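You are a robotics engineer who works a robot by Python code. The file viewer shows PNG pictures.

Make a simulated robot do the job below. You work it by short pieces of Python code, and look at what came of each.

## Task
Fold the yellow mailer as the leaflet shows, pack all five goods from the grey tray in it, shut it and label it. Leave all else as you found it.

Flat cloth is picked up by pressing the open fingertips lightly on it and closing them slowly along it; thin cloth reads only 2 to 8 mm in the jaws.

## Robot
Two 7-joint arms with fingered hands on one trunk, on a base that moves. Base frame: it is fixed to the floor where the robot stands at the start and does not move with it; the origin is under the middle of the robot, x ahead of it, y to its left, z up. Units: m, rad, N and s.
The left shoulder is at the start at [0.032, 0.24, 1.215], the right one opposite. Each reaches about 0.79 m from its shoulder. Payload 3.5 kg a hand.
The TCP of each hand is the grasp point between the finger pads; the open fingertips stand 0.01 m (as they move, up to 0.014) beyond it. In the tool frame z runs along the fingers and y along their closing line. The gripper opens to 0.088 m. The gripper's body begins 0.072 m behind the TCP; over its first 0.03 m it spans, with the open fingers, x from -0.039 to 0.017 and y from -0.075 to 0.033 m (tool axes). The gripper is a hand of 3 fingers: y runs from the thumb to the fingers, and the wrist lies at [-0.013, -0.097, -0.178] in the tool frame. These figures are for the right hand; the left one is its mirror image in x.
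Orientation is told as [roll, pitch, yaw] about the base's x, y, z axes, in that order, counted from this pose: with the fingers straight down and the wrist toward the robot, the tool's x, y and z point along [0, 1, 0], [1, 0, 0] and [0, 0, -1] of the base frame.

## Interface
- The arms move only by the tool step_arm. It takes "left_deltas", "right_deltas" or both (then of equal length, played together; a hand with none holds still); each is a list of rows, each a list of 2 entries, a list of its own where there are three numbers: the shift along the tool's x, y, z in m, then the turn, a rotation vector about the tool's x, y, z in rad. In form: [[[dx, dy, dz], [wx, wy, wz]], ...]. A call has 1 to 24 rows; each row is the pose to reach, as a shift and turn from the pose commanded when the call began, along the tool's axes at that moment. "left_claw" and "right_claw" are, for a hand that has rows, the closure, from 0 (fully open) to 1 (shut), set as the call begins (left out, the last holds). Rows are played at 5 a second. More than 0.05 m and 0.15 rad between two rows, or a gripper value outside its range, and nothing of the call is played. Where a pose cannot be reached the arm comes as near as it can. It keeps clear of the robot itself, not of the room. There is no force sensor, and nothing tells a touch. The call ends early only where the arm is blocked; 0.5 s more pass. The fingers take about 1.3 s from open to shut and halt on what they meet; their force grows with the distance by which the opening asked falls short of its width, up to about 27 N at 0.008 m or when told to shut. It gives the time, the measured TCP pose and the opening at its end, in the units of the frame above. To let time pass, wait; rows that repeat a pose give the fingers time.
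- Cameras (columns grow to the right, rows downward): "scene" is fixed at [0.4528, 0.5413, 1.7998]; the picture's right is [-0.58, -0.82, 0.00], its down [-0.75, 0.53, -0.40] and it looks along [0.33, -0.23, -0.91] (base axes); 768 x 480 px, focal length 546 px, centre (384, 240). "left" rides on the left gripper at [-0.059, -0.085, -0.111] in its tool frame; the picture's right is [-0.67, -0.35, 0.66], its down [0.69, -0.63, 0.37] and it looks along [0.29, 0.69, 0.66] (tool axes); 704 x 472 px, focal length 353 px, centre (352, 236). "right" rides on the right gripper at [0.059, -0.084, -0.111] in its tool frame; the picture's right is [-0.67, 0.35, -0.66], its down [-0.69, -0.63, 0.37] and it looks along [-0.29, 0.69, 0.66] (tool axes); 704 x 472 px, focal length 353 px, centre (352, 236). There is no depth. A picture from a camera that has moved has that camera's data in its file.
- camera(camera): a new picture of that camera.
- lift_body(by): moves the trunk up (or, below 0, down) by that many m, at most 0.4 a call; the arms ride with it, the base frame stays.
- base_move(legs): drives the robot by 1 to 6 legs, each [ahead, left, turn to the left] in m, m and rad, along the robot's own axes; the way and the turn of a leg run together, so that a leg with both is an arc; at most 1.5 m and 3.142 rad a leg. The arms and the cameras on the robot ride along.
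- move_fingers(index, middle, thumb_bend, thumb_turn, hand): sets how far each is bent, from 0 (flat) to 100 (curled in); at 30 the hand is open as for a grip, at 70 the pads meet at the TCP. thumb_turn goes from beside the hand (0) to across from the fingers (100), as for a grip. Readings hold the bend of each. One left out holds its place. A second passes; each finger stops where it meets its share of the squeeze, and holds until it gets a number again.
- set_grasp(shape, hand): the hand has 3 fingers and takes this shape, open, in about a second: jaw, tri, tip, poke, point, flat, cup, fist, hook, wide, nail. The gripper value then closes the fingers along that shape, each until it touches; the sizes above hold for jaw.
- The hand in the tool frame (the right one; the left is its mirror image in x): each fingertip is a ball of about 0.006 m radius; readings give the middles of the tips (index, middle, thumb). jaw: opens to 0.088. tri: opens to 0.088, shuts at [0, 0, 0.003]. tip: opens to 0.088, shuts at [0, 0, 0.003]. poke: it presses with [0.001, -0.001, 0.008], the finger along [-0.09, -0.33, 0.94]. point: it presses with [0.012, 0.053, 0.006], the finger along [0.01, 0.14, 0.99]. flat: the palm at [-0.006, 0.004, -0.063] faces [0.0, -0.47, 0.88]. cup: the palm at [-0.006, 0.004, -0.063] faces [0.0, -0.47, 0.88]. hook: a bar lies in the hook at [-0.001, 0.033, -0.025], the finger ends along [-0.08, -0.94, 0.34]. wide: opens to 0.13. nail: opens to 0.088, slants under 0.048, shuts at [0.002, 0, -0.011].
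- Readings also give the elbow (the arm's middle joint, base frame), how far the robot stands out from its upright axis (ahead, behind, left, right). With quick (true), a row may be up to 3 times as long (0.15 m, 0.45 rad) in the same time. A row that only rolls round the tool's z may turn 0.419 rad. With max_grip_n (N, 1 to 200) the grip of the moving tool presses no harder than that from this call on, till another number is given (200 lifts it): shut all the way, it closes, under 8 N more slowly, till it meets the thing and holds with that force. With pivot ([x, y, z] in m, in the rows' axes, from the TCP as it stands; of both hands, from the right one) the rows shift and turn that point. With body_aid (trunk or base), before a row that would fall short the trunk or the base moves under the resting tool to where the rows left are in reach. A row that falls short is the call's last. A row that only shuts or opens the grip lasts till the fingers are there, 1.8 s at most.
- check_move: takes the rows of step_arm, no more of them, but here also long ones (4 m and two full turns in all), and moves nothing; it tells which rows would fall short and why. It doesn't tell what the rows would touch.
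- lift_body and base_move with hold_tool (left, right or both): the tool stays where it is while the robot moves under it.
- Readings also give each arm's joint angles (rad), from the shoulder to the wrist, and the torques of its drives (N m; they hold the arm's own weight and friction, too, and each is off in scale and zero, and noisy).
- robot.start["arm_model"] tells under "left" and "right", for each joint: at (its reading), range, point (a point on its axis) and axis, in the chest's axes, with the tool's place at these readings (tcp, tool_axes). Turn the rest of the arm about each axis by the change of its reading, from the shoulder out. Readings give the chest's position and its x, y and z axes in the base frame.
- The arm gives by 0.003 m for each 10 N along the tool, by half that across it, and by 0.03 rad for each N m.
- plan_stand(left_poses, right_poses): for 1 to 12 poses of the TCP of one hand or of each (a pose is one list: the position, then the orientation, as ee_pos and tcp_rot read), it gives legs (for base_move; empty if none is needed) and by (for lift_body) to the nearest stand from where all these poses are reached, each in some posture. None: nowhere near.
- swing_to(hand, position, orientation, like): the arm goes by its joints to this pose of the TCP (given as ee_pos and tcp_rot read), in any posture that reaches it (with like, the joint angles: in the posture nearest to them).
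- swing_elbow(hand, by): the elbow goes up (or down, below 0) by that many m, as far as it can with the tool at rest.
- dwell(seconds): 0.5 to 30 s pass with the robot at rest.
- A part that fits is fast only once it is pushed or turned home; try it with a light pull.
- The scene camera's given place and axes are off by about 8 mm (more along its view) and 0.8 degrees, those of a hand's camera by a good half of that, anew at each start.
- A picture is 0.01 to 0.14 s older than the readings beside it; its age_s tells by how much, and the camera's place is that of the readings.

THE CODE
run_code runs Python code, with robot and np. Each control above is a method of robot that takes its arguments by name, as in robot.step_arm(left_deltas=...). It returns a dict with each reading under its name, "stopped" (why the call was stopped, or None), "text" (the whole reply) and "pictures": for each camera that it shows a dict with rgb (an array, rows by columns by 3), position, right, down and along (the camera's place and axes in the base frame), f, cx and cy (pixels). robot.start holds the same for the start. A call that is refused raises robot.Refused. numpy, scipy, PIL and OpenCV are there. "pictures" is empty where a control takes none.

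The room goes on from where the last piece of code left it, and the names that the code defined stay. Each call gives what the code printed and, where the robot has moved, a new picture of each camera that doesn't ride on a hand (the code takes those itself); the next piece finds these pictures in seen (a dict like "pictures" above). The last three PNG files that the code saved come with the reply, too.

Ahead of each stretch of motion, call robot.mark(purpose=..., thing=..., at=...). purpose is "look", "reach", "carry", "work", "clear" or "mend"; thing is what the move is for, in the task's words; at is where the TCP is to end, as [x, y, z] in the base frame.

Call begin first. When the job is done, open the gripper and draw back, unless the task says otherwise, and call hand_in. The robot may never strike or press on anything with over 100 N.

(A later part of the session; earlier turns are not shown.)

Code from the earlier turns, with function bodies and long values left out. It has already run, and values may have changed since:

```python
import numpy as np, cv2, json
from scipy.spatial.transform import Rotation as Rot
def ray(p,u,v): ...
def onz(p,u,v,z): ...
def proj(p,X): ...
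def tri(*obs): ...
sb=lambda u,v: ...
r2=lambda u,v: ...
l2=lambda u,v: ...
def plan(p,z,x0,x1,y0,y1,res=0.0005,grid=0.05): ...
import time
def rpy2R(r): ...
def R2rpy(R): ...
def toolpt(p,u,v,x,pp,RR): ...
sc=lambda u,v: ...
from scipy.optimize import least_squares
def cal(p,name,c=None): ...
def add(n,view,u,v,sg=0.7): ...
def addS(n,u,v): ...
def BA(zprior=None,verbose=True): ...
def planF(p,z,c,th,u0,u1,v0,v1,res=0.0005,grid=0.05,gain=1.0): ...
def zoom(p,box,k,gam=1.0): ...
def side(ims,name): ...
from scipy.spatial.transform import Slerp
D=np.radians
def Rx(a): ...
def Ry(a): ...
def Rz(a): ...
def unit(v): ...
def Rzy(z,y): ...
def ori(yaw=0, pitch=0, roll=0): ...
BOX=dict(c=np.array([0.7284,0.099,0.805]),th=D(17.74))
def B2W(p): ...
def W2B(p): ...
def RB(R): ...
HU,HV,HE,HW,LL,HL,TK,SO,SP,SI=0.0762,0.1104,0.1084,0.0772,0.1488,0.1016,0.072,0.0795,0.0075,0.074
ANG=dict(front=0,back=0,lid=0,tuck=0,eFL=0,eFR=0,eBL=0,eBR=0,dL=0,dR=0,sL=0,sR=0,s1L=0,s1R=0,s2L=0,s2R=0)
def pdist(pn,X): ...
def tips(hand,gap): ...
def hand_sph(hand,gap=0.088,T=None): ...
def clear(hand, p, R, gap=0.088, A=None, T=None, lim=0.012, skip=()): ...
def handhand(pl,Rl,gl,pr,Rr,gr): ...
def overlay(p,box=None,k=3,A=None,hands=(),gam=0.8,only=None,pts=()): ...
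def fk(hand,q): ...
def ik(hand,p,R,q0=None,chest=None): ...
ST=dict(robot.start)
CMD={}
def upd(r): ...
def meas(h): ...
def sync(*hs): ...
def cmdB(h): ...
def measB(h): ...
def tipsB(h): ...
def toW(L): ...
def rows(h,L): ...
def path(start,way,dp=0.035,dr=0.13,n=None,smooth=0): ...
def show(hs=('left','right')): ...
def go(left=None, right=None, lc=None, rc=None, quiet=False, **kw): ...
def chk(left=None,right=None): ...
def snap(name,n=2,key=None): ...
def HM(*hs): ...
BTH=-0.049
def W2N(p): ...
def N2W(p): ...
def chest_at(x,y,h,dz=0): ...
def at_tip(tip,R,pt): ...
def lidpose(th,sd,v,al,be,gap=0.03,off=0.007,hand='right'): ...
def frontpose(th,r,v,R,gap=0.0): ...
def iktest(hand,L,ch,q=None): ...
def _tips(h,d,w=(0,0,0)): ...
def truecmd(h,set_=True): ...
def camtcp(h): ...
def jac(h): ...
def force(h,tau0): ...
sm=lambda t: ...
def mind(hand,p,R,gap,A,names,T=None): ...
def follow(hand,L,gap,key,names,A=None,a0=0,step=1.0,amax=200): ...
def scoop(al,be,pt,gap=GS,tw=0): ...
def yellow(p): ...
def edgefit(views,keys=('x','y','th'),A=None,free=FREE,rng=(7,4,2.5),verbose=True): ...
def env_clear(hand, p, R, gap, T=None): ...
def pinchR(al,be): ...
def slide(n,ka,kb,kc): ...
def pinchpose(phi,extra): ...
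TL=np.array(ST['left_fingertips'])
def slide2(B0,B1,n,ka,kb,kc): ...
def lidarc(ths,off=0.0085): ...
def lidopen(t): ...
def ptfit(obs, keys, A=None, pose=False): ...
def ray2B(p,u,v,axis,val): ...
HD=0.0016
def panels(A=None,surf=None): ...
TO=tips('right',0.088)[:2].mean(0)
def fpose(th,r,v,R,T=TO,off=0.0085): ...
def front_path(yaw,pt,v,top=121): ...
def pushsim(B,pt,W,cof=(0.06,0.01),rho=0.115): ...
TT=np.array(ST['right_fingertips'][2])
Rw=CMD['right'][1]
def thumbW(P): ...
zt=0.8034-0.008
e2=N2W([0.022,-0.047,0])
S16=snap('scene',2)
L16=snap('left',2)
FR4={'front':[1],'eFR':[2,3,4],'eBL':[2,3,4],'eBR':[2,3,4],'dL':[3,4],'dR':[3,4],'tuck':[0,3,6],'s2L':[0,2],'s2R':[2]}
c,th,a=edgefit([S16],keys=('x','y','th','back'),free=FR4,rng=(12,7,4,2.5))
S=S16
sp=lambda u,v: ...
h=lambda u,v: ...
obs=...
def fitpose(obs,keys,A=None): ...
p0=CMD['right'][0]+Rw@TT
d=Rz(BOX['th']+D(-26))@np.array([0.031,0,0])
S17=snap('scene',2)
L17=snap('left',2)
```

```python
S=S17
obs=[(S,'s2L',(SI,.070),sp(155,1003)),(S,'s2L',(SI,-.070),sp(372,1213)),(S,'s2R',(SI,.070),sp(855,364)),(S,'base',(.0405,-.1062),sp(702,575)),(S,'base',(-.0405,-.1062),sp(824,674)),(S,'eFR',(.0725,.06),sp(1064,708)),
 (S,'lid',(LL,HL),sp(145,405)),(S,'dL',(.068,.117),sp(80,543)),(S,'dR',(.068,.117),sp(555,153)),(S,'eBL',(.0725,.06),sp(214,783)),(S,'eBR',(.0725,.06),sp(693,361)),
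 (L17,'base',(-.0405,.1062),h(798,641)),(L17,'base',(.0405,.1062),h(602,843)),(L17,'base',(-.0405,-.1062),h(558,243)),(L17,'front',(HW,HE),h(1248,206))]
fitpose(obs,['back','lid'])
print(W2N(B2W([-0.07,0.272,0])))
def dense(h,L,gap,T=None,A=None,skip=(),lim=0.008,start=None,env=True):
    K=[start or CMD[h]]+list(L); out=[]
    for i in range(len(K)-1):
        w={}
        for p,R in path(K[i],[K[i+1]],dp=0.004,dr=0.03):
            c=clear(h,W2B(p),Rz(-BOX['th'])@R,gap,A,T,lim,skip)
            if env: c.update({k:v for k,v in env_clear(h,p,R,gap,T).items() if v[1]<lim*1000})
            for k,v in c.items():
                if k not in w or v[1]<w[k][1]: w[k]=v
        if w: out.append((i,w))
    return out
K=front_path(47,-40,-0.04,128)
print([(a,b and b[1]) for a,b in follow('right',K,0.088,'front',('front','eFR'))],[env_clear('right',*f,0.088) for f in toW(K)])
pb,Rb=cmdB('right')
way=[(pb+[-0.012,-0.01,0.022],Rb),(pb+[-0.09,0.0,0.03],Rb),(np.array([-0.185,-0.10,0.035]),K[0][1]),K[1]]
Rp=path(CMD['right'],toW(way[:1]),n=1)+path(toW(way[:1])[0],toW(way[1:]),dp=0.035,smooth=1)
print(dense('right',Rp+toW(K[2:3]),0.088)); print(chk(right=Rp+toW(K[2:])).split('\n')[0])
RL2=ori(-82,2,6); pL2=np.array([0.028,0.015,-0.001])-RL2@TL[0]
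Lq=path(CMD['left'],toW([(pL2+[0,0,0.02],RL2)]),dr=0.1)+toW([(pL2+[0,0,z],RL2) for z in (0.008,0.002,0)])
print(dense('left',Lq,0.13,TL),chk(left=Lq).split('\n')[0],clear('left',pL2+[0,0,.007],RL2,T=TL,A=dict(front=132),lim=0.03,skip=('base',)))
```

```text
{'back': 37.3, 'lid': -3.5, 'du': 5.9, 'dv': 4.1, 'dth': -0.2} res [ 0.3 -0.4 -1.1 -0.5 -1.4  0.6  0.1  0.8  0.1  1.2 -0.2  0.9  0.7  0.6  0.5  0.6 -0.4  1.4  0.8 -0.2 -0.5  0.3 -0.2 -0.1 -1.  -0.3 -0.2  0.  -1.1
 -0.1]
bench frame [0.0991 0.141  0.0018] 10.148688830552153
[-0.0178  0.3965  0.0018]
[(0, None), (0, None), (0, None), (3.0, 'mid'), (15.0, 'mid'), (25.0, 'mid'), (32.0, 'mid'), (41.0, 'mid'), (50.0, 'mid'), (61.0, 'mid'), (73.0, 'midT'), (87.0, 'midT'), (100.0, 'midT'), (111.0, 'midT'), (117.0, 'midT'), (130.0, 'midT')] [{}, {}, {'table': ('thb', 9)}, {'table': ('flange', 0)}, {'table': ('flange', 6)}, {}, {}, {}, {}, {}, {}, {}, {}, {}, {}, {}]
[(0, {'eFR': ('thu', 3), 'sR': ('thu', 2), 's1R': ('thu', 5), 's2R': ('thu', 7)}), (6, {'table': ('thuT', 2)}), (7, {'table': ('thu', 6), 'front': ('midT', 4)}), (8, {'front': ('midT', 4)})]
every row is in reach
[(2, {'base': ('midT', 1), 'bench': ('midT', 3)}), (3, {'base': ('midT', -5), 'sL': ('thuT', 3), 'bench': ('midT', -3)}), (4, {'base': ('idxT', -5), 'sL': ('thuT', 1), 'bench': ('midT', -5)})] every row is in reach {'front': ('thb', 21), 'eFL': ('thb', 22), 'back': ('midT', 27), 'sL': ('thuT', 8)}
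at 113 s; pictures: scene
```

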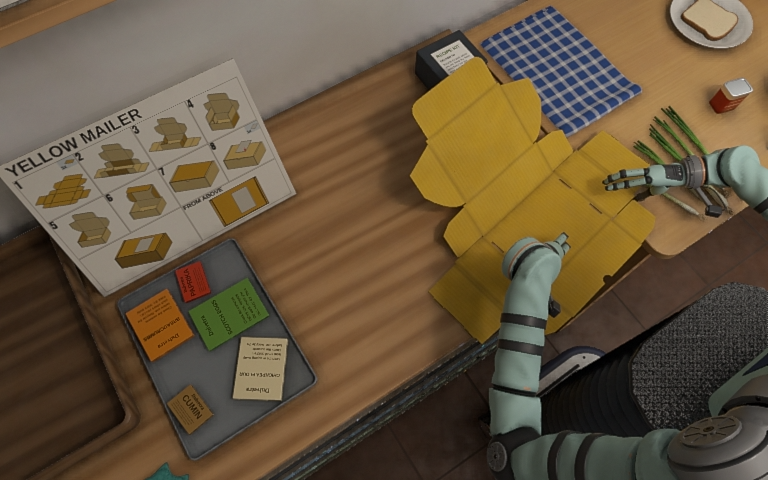

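```python
for yaw,pt,v in ((42,-39,-0.025),(40,-39,-0.035),(44,-38,-0.02),(38,-38,-0.045)):
    K=front_path(yaw,pt,v,128)
    way=[(pb+[-0.012,-0.01,0.022],Rb),(pb+[-0.09,0.0,0.03],Rb),(np.array([-0.19,-0.10,0.045]),K[0][1]),(K[1][0]+[-0.003,0,0.02],K[1][1]),K[1]]
    Rp=path(CMD['right'],toW(way[:1]),n=1)+path(toW(way[:1])[0],toW(way[1:]),dp=0.035,smooth=1)
    print(yaw,pt,v,dense('right',Rp+toW(K[2:3]),0.088,lim=0.012),[env_clear('right',*f,0.088) for f in toW(K[2:6])]); print(chk(right=Rp+toW(K[2:])).split('\n')[0][:150])
```

```text
42 -39 -0.025 [(0, {'eFR': ('thu', 3), 'sR': ('thu', 2), 's1R': ('thu', 5), 's2R': ('thu', 7), 'table': ('thuT', 11), 'onion': ('thuT', 8)}), (7, {'front': ('midT', 5)}), (8, {'front': ('midT', 5)})] [{}, {}, {}, {}]
every row is in reach
40 -39 -0.035 [(0, {'eFR': ('thu', 3), 'sR': ('thu', 2), 's1R': ('thu', 5), 's2R': ('thu', 7), 'table': ('thuT', 11), 'onion': ('thuT', 8)}), (7, {'front': ('midT', 5)}), (8, {'front': ('midT', 5)})] [{}, {}, {}, {}]
every row is in reach
44 -38 -0.02 [(0, {'eFR': ('thu', 3), 'sR': ('thu', 2), 's1R': ('thu', 5), 's2R': ('thu', 7), 'table': ('thuT', 11), 'onion': ('thuT', 8)}), (7, {'front': ('midT', 5)}), (8, {'front': ('midT', 4)})] [{}, {'table': ('flange', 11)}, {}, {}]
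every row is in reach
38 -38 -0.045 [(0, {'eFR': ('thu', 3), 'sR': ('thu', 2), 's1R': ('thu', 5), 's2R': ('thu', 7), 'table': ('thuT', 11), 'onion': ('thuT', 8)}), (7, {'front': ('midT', 5)}), (8, {'front': ('midT', 5)})] [{}, {}, {}, {}]
every row is in reach
at 119 s; pictures: scene
```

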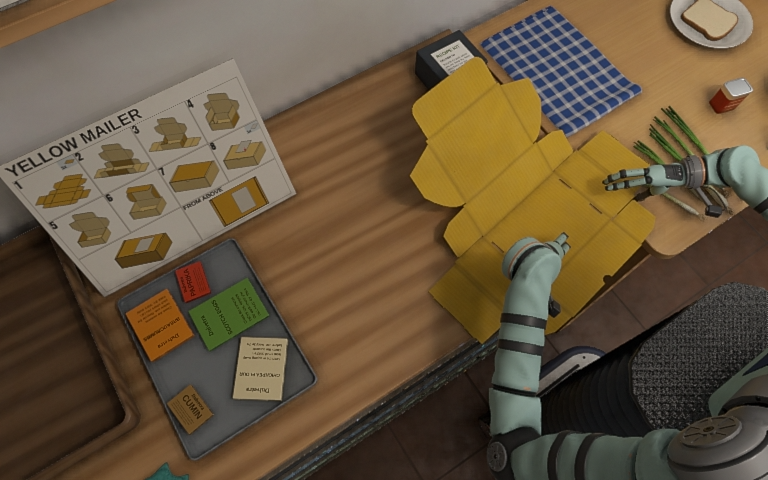

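```python
yaw,pt,v=38,-38,-0.04
K=front_path(yaw,pt,v,124)+[fpose(t,0.058,v,ori(20,p_)) for t,p_ in ((132,-9),(139,-6))]
print(follow('right',K[-4:],0.088,'front',('front',),a0=100),clear('left',pL2+[0,0,.007],RL2,T=TL,A=dict(front=143),lim=0.03,skip=('base',)),[handhand(pL2,RL2,0.13,*k,0.088) for k in K[-3:]],[clear('right',*k,0.088,dict(front=140),skip=('front',)) for k in K[-2:]],[env_clear('right',*f,0.088) for f in toW(K[-4:])])
way=[(pb+[-0.012,-0.01,0.022],Rb),(pb+[-0.09,0.0,0.03],Rb),(np.array([-0.19,-0.10,0.045]),K[0][1]),(K[1][0]+[-0.005,0,0.02],K[1][1]),(K[1][0]+[-0.002,0,0],K[1][1])]
Rp=path(CMD['right'],toW(way[:1]),n=1)+path(toW(way[:1])[0],toW(way[1:]),dp=0.035,smooth=1)+toW(K[2:4])
arcF=path(Rp[-1],toW(K[4:]),dp=0.014,dr=0.1)
print(chk(right=Rp+arcF).split('\n')[0][:150],len(Rp),len(arcF))
robot.mark(purpose='reach',thing='yellow mailer: front wall',at=Rp[-1][0].tolist())
go(Lq,Rp); print(ST['left_joint torques'])
robot.mark(purpose='work',thing='yellow mailer: fold the front wall up',at=arcF[-1][0].tolist())
go(right=arcF); print(ST['left_joint torques'],tipsB('right'))
S18=snap('scene',2);L18=snap('left',2);R18=snap('right',2); A=dict(front=141)
overlay(S18,(390,40,738,380),4,A=A).save('a.png'); overlay(L18,None,2,A=A).save('b.png'); overlay(R18,None,2,A=A).save('c.png')
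```

```text
[(116.0, ('front', 'midT')), (125.0, ('front', 'midT')), (133.0, ('front', 'midT')), (140.0, ('front', 'midT'))] {'front': ('thb', 14), 'eFL': ('thb', 16), 'back': ('midT', 27), 'sL': ('thuT', 8)} [('idx', 'idxT', 86), ('idx', 'idxT', 81), ('idx', 'idxT', 76)] [{}, {}] [{}, {}, {}, {}]
every row is in reach 10 12
t 123.6 ["left joints allow a turn about the tool's z of: [4.014, -1.222]", "right joints allow a turn about the tool's z of: [0.175, -5.76]"]
left B [ 0.024   0.0855 -0.0056] err mm [-0.4 -0.4  2.9] deg [-0.9 -0.2 -0.1] gap 0.1296 bend [13.0, 14.0, 0.0, 100.0] q [ 0.46  0.37 -0.52  1.59  1.22 -1.38 -0.33]
right B [-0.1855 -0.0631 -0.0571] err mm [-1.7  0.3  0.3] deg [ 0.  -0.4  0.2] gap 0.0813 bend [30.0, 31.0, 35.0, 97.0] q [-0.47  0.2  -0.26  1.79  1.88 -0.74 -1.62]
[7.18, 1.67, 1.2, 1.98, -0.32, -0.43, -0.01]
t 126.9 ["right joints allow a turn about the tool's z of: [0.175, -4.887]"]
right B [-0.0855 -0.0546  0.0399] err mm [-0.8  0.3  0.5] deg [ 0.1 -0.1  0.3] gap 0.0822 bend [30.0, 29.0, 35.0, 97.0] q [-0.08 -0.   -0.36  2.16  0.52 -1.52  0.25]
[5.98, 2.28, 0.31, 1.31, -0.21, -1.05, -0.16] [[-0.0414 -0.0329  0.0421]
 [-0.0336 -0.0449  0.0424]
 [-0.1323 -0.0721  0.0328]]
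at 131 s; pictures: scene, a.png, b.png, c.png
```

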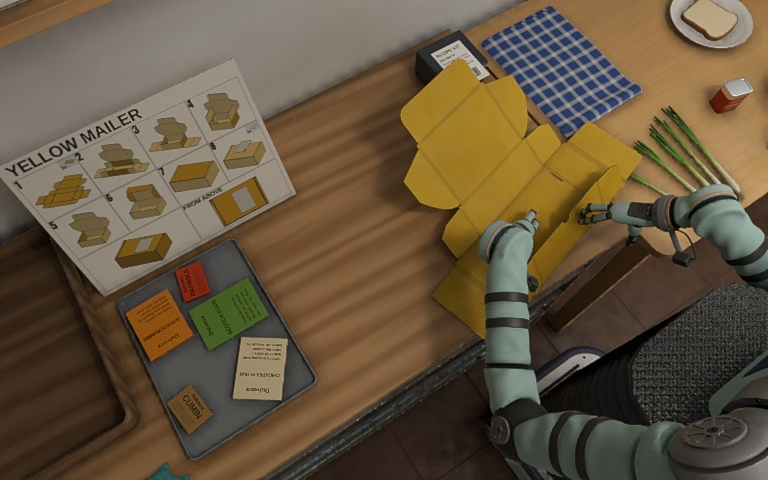

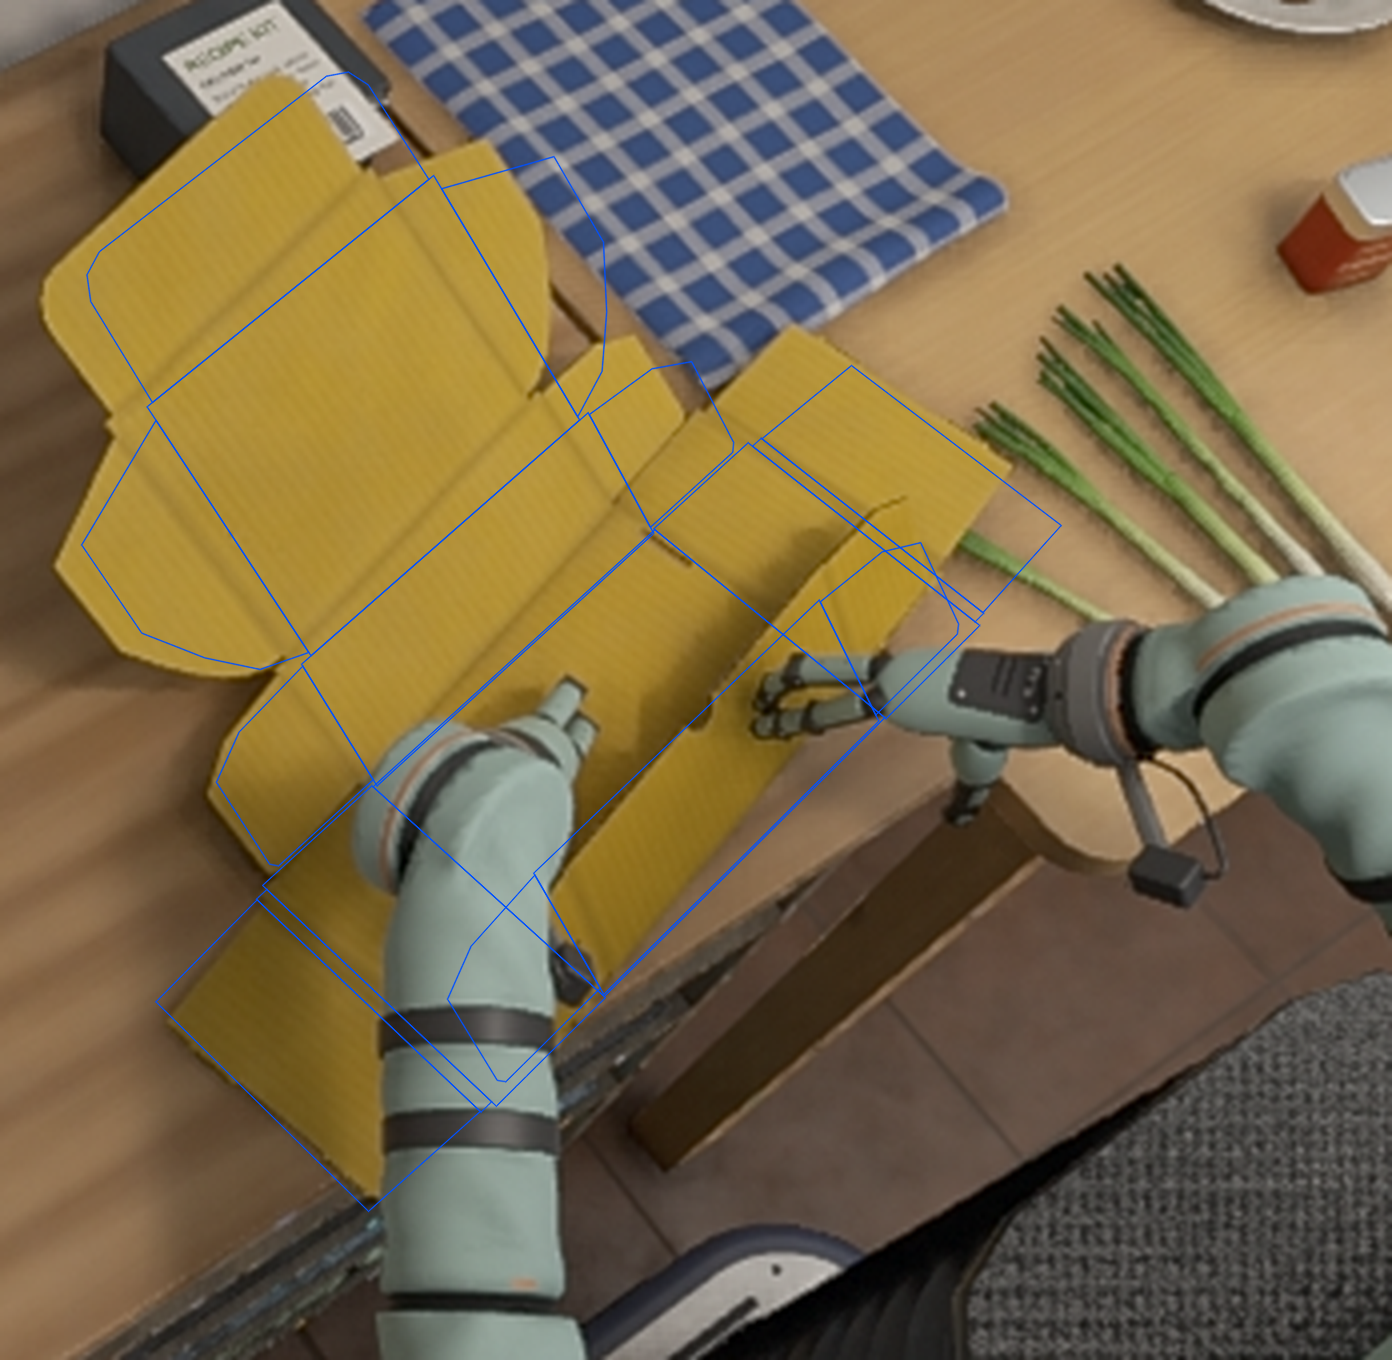

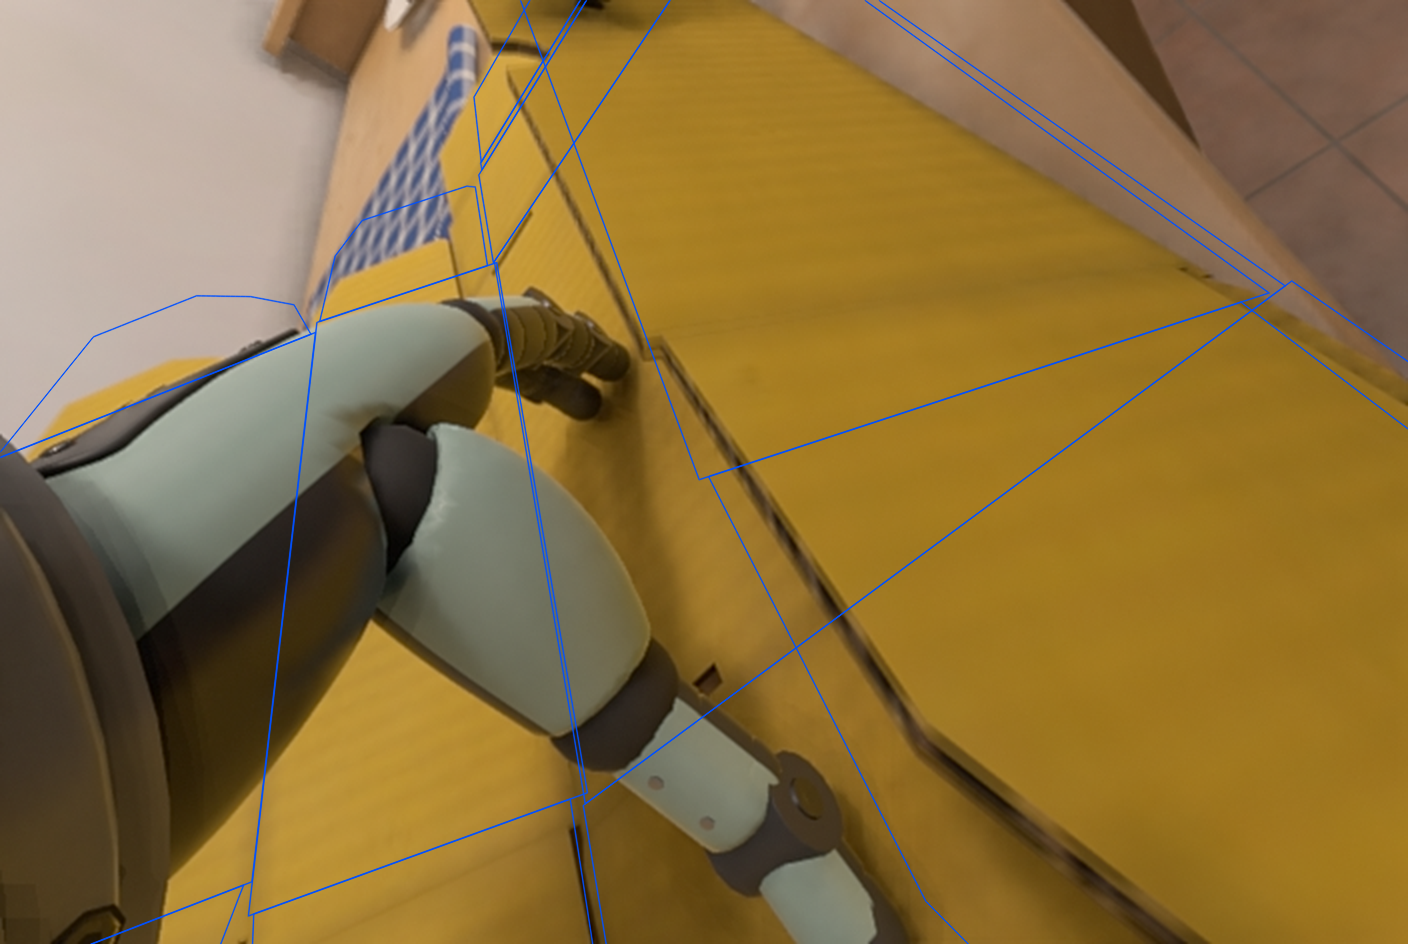

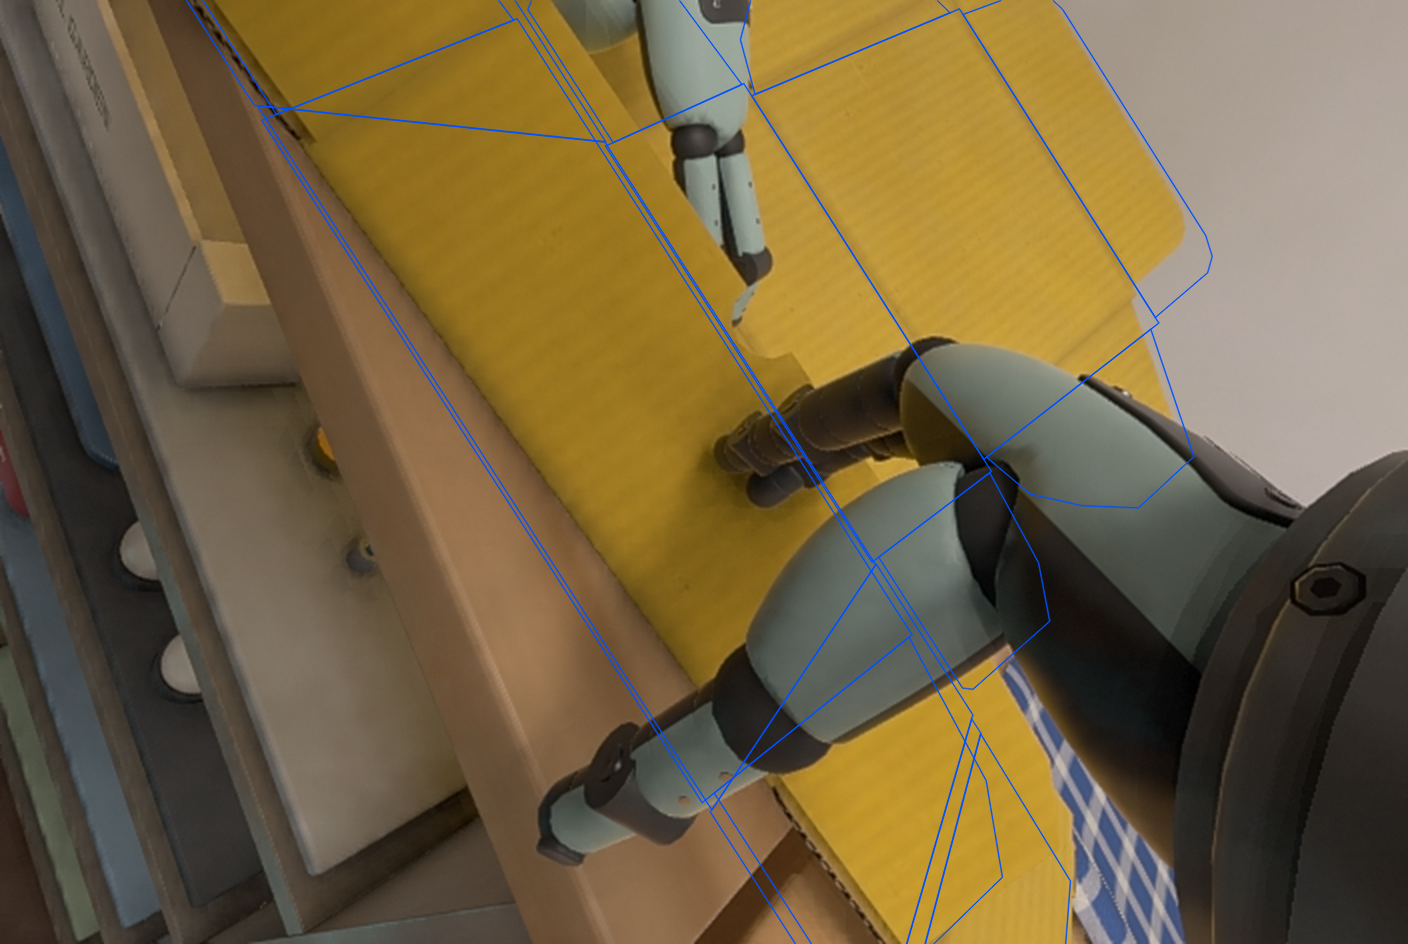

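```python
S=S18
obs=[(S,'s2L',(SI,.070),sp(168,1020)),(S,'s2R',(SI,.070),sp(793,325)),(S,'s2R',(SI,-.070),sp(1012,467)),(S,'base',(.0405,-.1062),sp(667,548)),(S,'eFR',(.0725,.06),sp(906,498)),(S,'front',(HW,0),sp(693,712)),
 (S,'lid',(LL,HL),sp(106,424)),(S,'lid',(LL,-HL),sp(374,169)),(S,'dL',(.068,.117),sp(56,565)),(S,'dR',(.068,.117),sp(489,141)),(S,'eBL',(.0725,.06),sp(208,795)),(S,'eBR',(.0725,.06),sp(636,337)),
 (L18,'front',(HW,HE),h(643,356)),(L18,'eFL',(.048,.072),h(918,745)),(L18,'base',(.0405,-.1062),h(512,243)),(R18,'front',(HW,-0.0105),h(792,353))]
fitpose(obs,['back','lid','front'],dict(front=125))
print(tipsB('right'),tipsB('left')); print(W2N(B2W([-0.07,0.272,0])))
overlay(L18,None,2).save('b.png'); overlay(R18,None,2).save('c.png')
```

```text
{'back': 35.2, 'lid': -0.7, 'front': 127.2, 'du': 14.6, 'dv': -4.2, 'dth': 5.1} res [ 0.3 -0.9 -0.   0.7 -0.1  1.1  0.1  0.1 -0.6  0.3  0.7 -0.6  1.8 -0.2 -0.3  0.6  0.6  0.6 -0.4  0.7  0.  -0.9 -0.  -0.5 -0.1 -0.1 -0.6 -0.6 -0.8
  0.7 -2.4 -0.4]
bench frame [0.1142 0.1395 0.0018] 15.243260888483738
[[-0.0584 -0.0236  0.0421]
 [-0.0516 -0.0362  0.0424]
 [-0.1524 -0.0546  0.0328]] [[0.0146 0.0176 0.0046]
 [0.028  0.019  0.0063]
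 [0.0129 0.1577 0.0098]]
[-0.0249  0.3835  0.0018]
at 131 s; pictures: b.png, c.png
```

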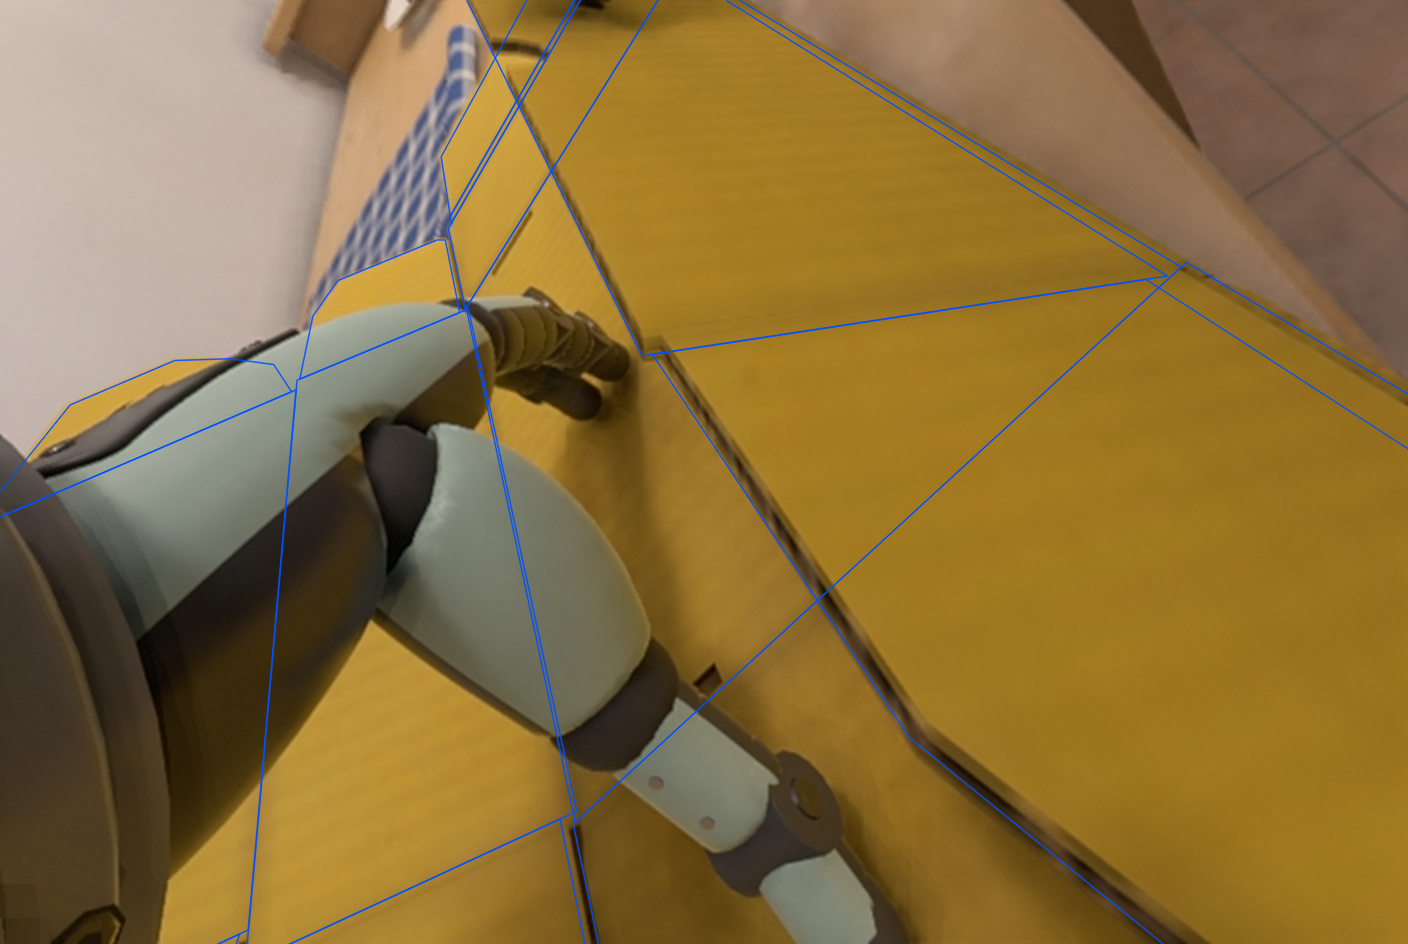

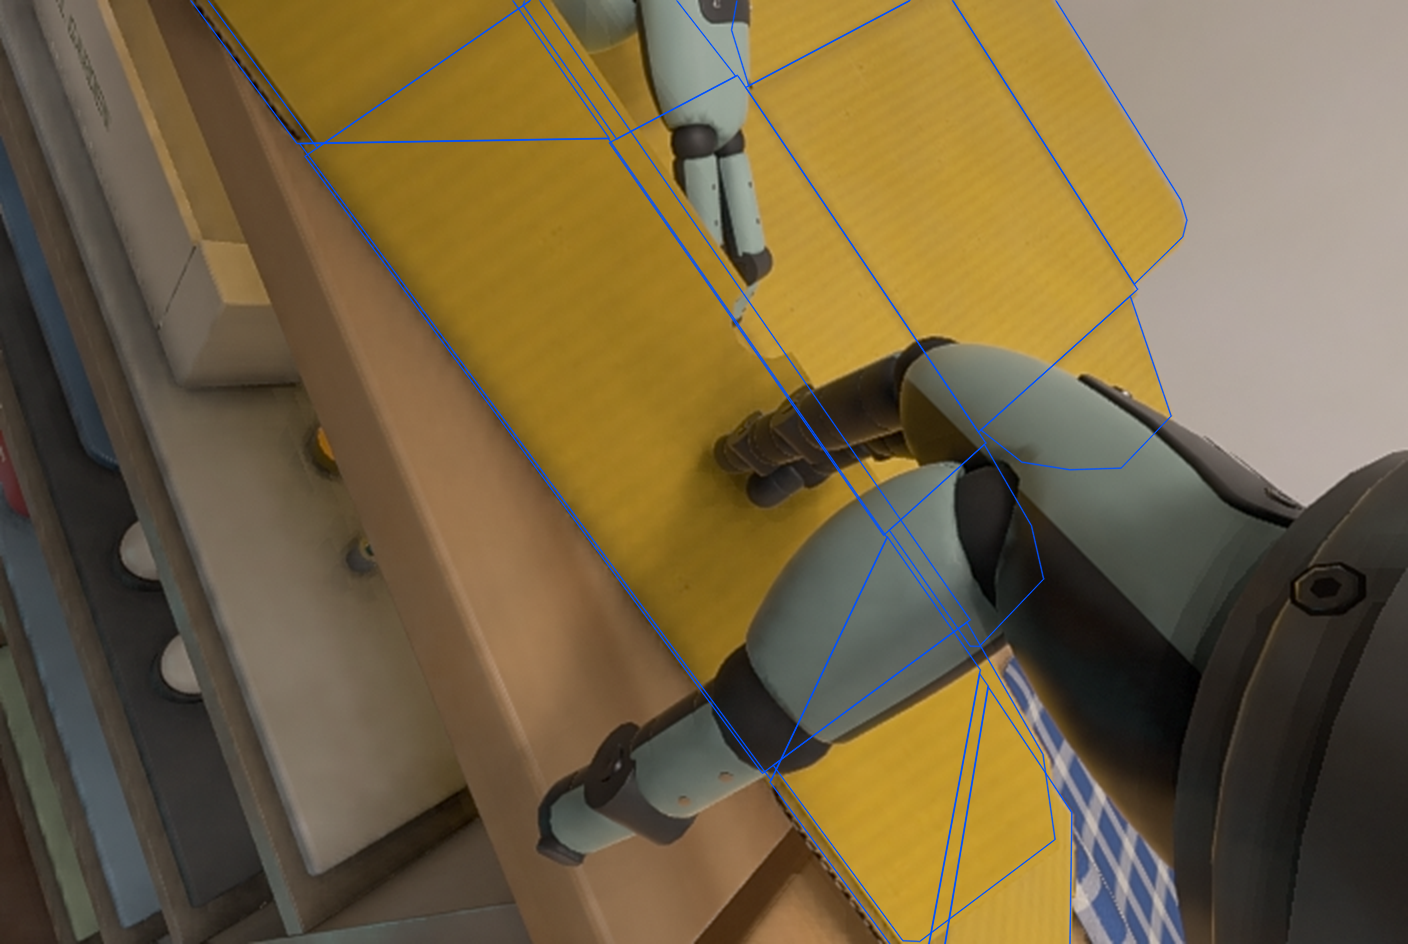

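```python
pb,Rb=cmdB('right')
Rp=toW([(pb+d,Rb) for d in ([-0.012,0,0.008],[-0.03,-0.002,0.013],[-0.05,-0.006,0.011],[-0.066,-0.01,0.004],[-0.076,-0.014,0.0])])
print(chk(right=Rp).split('\n')[0],[env_clear('right',*f,0.088) for f in Rp])
robot.mark(purpose='clear',thing='yellow mailer: front wall',at=Rp[-1][0].tolist())
go(right=Rp); print(tipsB('right')); time.sleep(1.0)
S19=snap('scene',2);L19=snap('left',2);R19=snap('right',2); A=dict(front=70)
overlay(S19,(390,40,738,380),4,A=A).save('a.png'); overlay(L19,None,2,A=A).save('b.png'); overlay(R19,None,2,A=A).save('c.png')
```

```text
every row is in reach [{}, {}, {}, {}, {}]
t 135.9 ["right joints allow a turn about the tool's z of: [0.349, -5.061]"]
right B [-0.1781 -0.0549  0.0386] err mm [ 1.2  1.2 -0.8] deg [-0.1 -0.1  0.1] gap 0.0814 bend [30.0, 30.0, 35.0, 97.0] q [-0.25  0.26 -0.47  2.37  0.52 -1.44  0.39]
[[-0.1321 -0.0372  0.0408]
 [-0.1258 -0.0501  0.0411]
 [-0.2263 -0.0679  0.0316]]
at 141 s; pictures: scene, a.png, b.png, c.png
```

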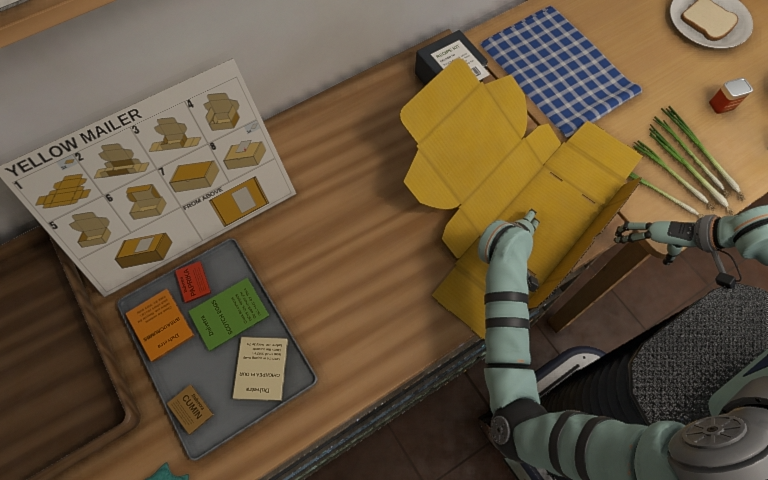

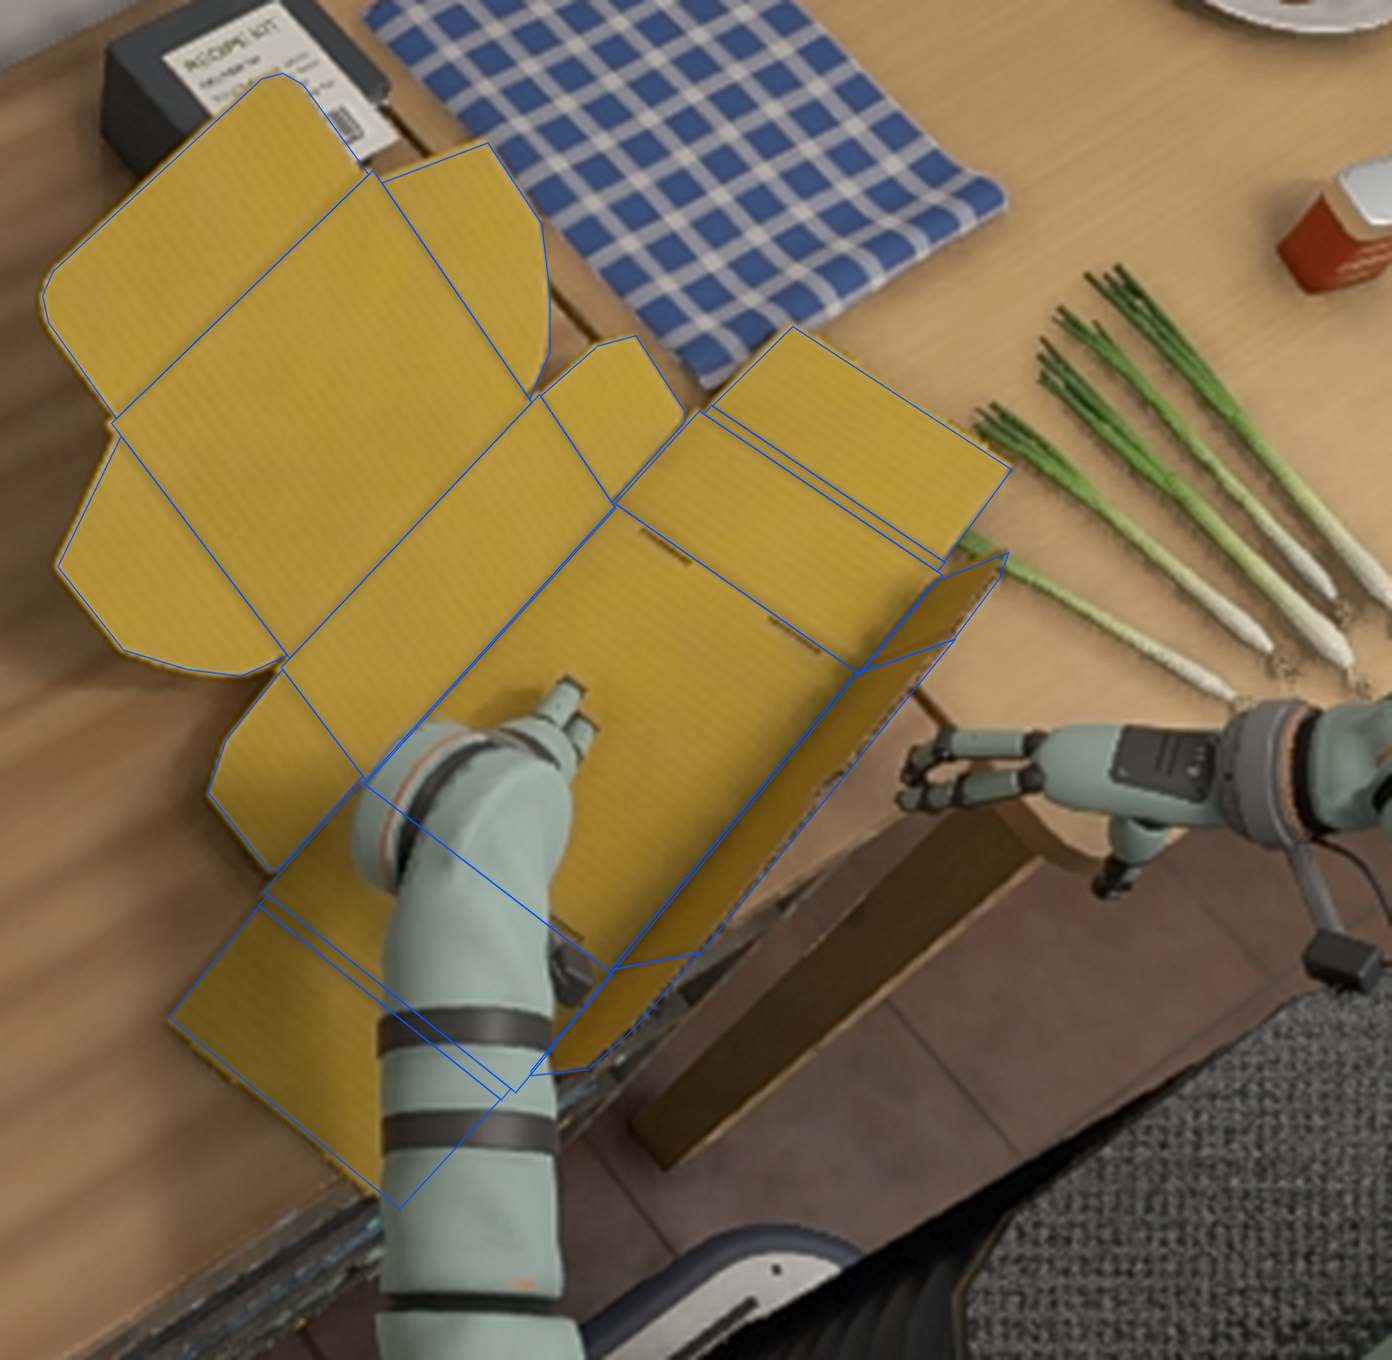

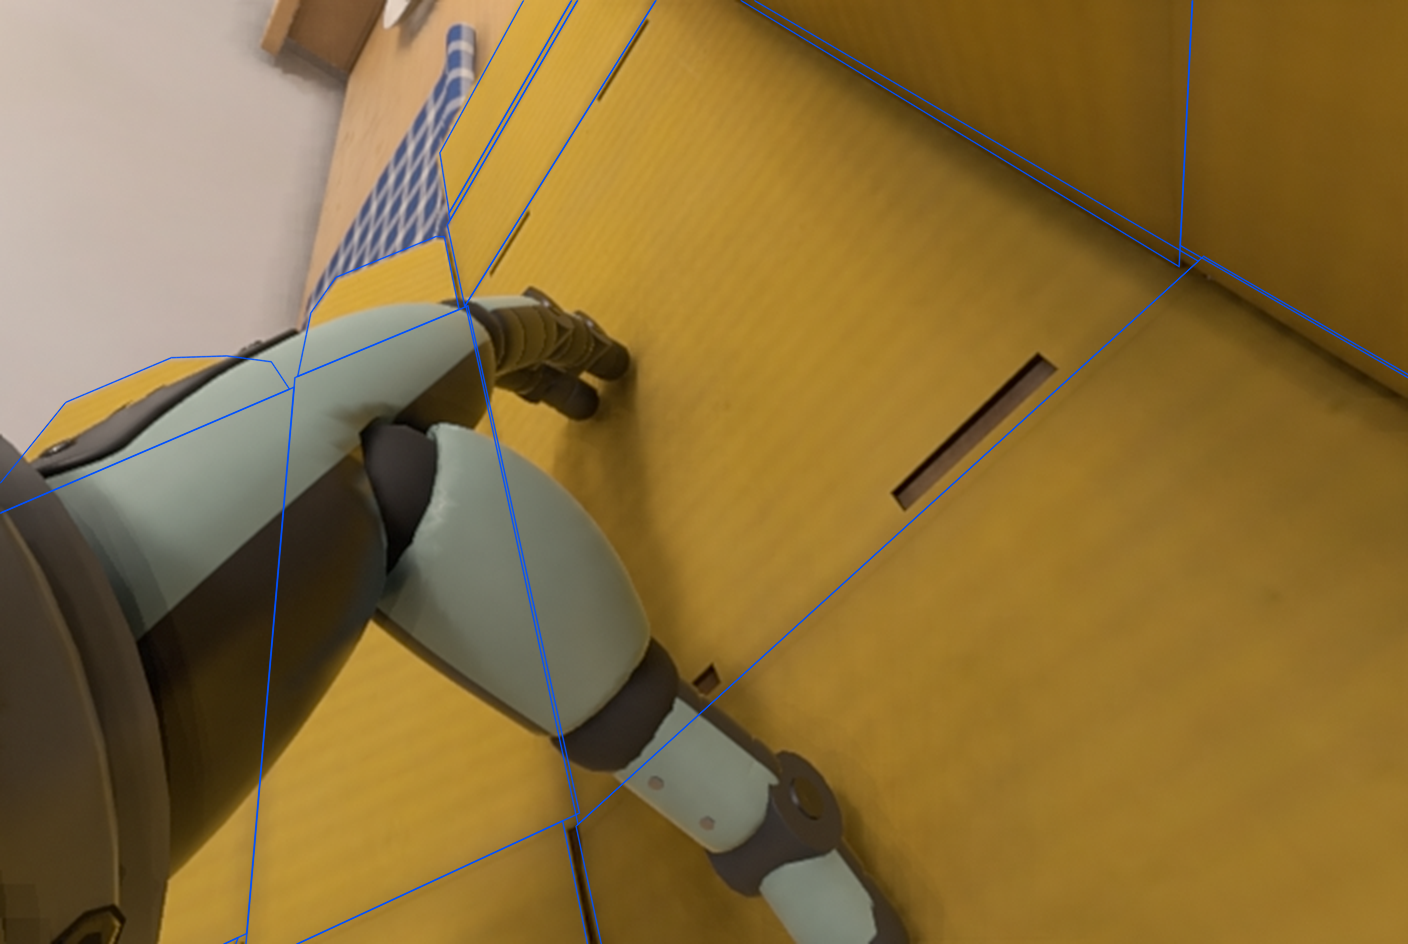

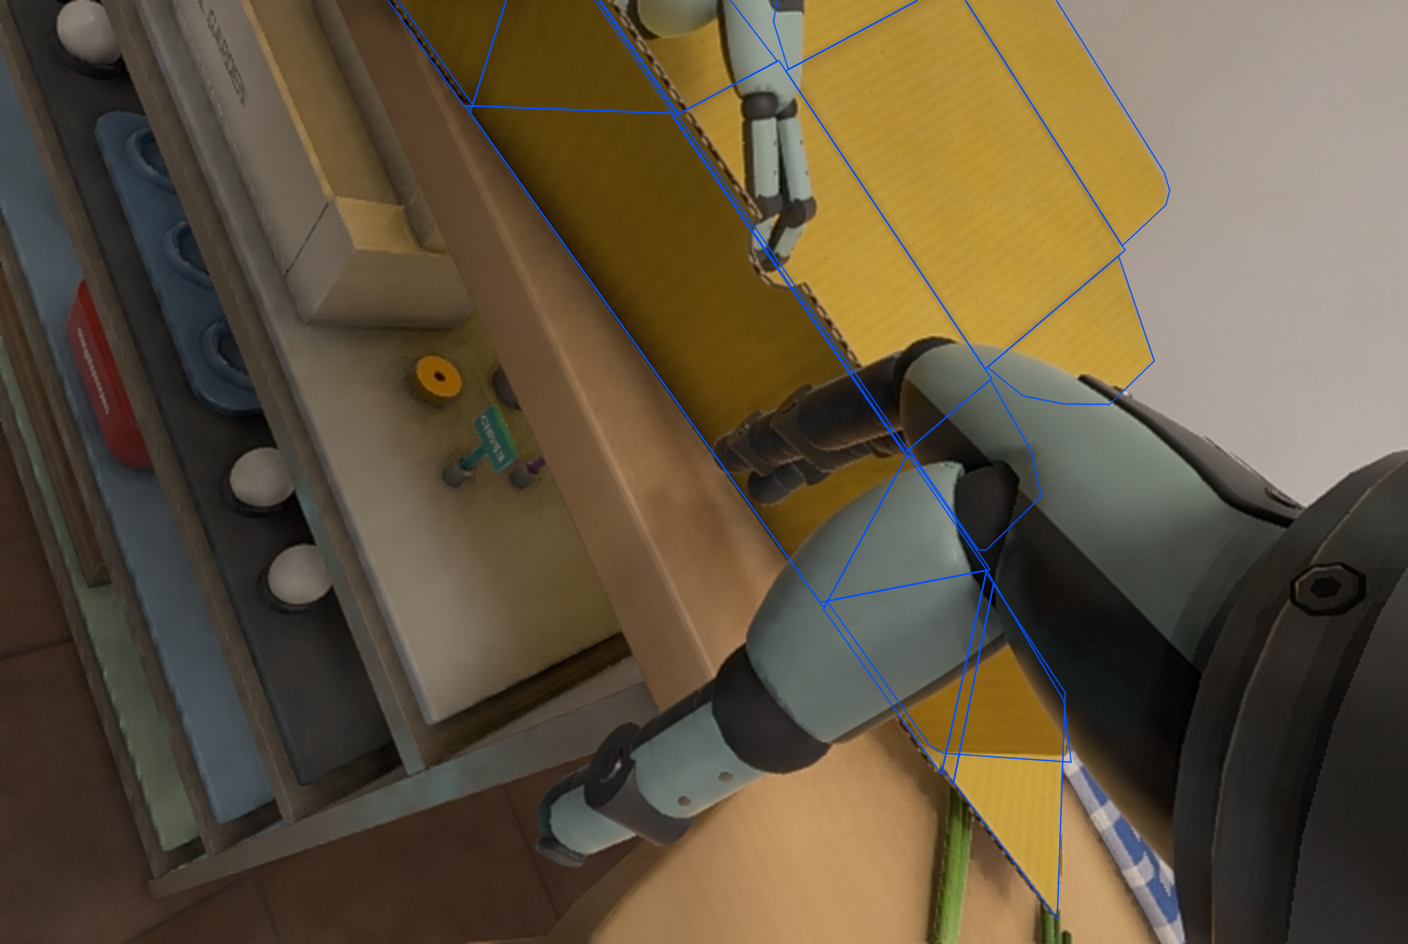

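```python
ANG.update(front=72)
def lidtip(th,sd,v,R,T=TO,off=0.0075):
    t=D(th); d=np.array([np.cos(t),0,np.sin(t)]); n=np.array([-np.sin(t),0,np.cos(t)])
    return at_tip(T,R,np.array([HU,v,-HD])+d*sd-n*off)
KR={20:Rzy([0.2,0.95,-0.25],[1,0,-0.15]),60:Rzy([0.05,0.97,-0.22],[1,0,-0.1]),90:Rzy([-0.15,0.96,-0.2],[1,0.1,0]),116:Rzy([-0.38,0.8,-0.46],[0.9,0.45,0.05]),135:Rzy([-0.36,0.58,-0.73],[0.7,0.7,0.2]),154:Rzy([-0.22,0.38,-0.9],[0.55,0.82,0.2])}
SL=Slerp(list(KR),Rot.from_matrix(np.array(list(KR.values()))))
def lidK(t): return lidtip(t,np.interp(t,[20,100,154],[0.168,0.166,0.155]),np.interp(t,[20,60,116,154],[-0.135,-0.128,-0.122,-0.118]),SL(t).as_matrix())
ths=[20,28,36,46,56,66,76,86,96,106,116,125,133,140,146,150,153]
KB=[lidK(t) for t in ths]
fo=follow('right',KB,0.088,'back',('dR','lid'),a0=35)
RL3=ori(-88,2,0); pL3=np.array([-0.028,0.152,-0.005])-RL3@TL[0]
for t,k,f in zip(ths,KB,fo): print(t,f,clear('right',*k,0.088,dict(back=f[0]),skip=('dR',),lim=0.015),env_clear('right',*toW([k])[0],0.088),clear('left',pL3+[0,0,.011],RL3,T=TL,A=dict(back=f[0]),lim=0.02,skip=('sL','s1L','s2L')))
print((pL3+TL@RL3.T),W2N(B2W(pL3+TL@RL3.T)))
pb,Rb=cmdB('right')
pre=(KB[0][0]+[-0.012,-0.062,0.012],KB[0][1])
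way=[(pb+[-0.01,-0.04,0.06],ori(35,-5,12)),(np.array([-0.09,-0.225,0.125]),Rzy([0.1,0.7,-0.7],[1,0,0.1])),(np.array([0.07,-0.225,0.11]),KB[0][1]),pre,KB[0]]
Rp=path(CMD['right'],toW(way[:4]),dp=0.04,smooth=1)+path(toW(way)[3],toW(way[4:]),dp=0.022)
print(dense('right',Rp,0.088,lim=0.015)); print(len(Rp),chk(right=Rp[::2]+toW(KB)).split('\n')[0])
pl_,Rl_=cmdB('left')
Lq=toW([(pl_+[0,0,0.02],Rl_)])+path(toW([(pl_+[0,0,0.02],Rl_)])[0],toW([(pL3+[0,0,0.026],RL3)]),dp=0.035)+toW([(pL3+[0,0,z],RL3) for z in (0.012,0.004,0)])
print(dense('left',Lq,0.13,TL,skip=('base','sL','s1L','s2L'),env=False,lim=0.015),chk(left=Lq).split('\n')[0])
```

```text
20 (35, None) {'back': ('thuT', 11), 'eBR': ('thuT', 12), 'lid': ('thuT', 11)} {} {}
28 (40.0, ('dR', 'idx')) {} {} {}
36 (48.0, ('dR', 'idx')) {} {} {}
46 (57.0, ('dR', 'idx')) {} {} {}
56 (66.0, ('dR', 'idx')) {} {} {}
66 (75.0, ('dR', 'idx')) {} {} {}
76 (83.0, ('dR', 'idx')) {} {} {}
86 (90.0, ('dR', 'idx')) {} {} {}
96 (98.0, ('dR', 'idx')) {} {} {}
106 (106.0, ('dR', 'midT')) {'lid': ('idxT', 15)} {} {}
116 (117.0, ('dR', 'midT')) {} {} {}
125 (125.0, ('dR', 'midT')) {'lid': ('idxT', 13)} {} {}
133 (133.0, ('dR', 'midT')) {'lid': ('idxT', 12)} {} {}
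140 (140.0, ('dR', 'idxT')) {'lid': ('idxT', 11)} {} {}
146 (146.0, ('dR', 'idxT')) {'lid': ('idxT', 10)} {} {'dL': ('mid', 18)}
150 (150.0, ('dR', 'idxT')) {'lid': ('idxT', 10)} {} {'eBL': ('mid', 19), 'dL': ('mid', 15)}
153 (153.0, ('dR', 'idxT')) {'lid': ('idxT', 9)} {} {'eBL': ('mid', 18), 'dL': ('idx', 13)}
[[-0.028   0.152  -0.005 ]
 [-0.0135  0.1541 -0.0066]
 [-0.0278  0.2921  0.0025]] [[ 0.0472  0.2788 -0.0032]
 [ 0.0607  0.2846 -0.0048]
 [ 0.0106  0.414   0.0043]]
[(19, {'dR': ('thuT', 13)}), (20, {'dR': ('thu', 6), 'eBR': ('thuT', 11), 'back': ('thuT', 11), 'lid': ('thuT', 11)})]
21 right hand would fall short: row 9, 10, 11 (row 9: the arm is stretched; short by 0.048 m and 0.0 rad; another posture of the arm reaches the last pose; with body_aid the robot looks for a place from which the rows are in reach)
[] every row is in reach
at 145 s; pictures: scene
```

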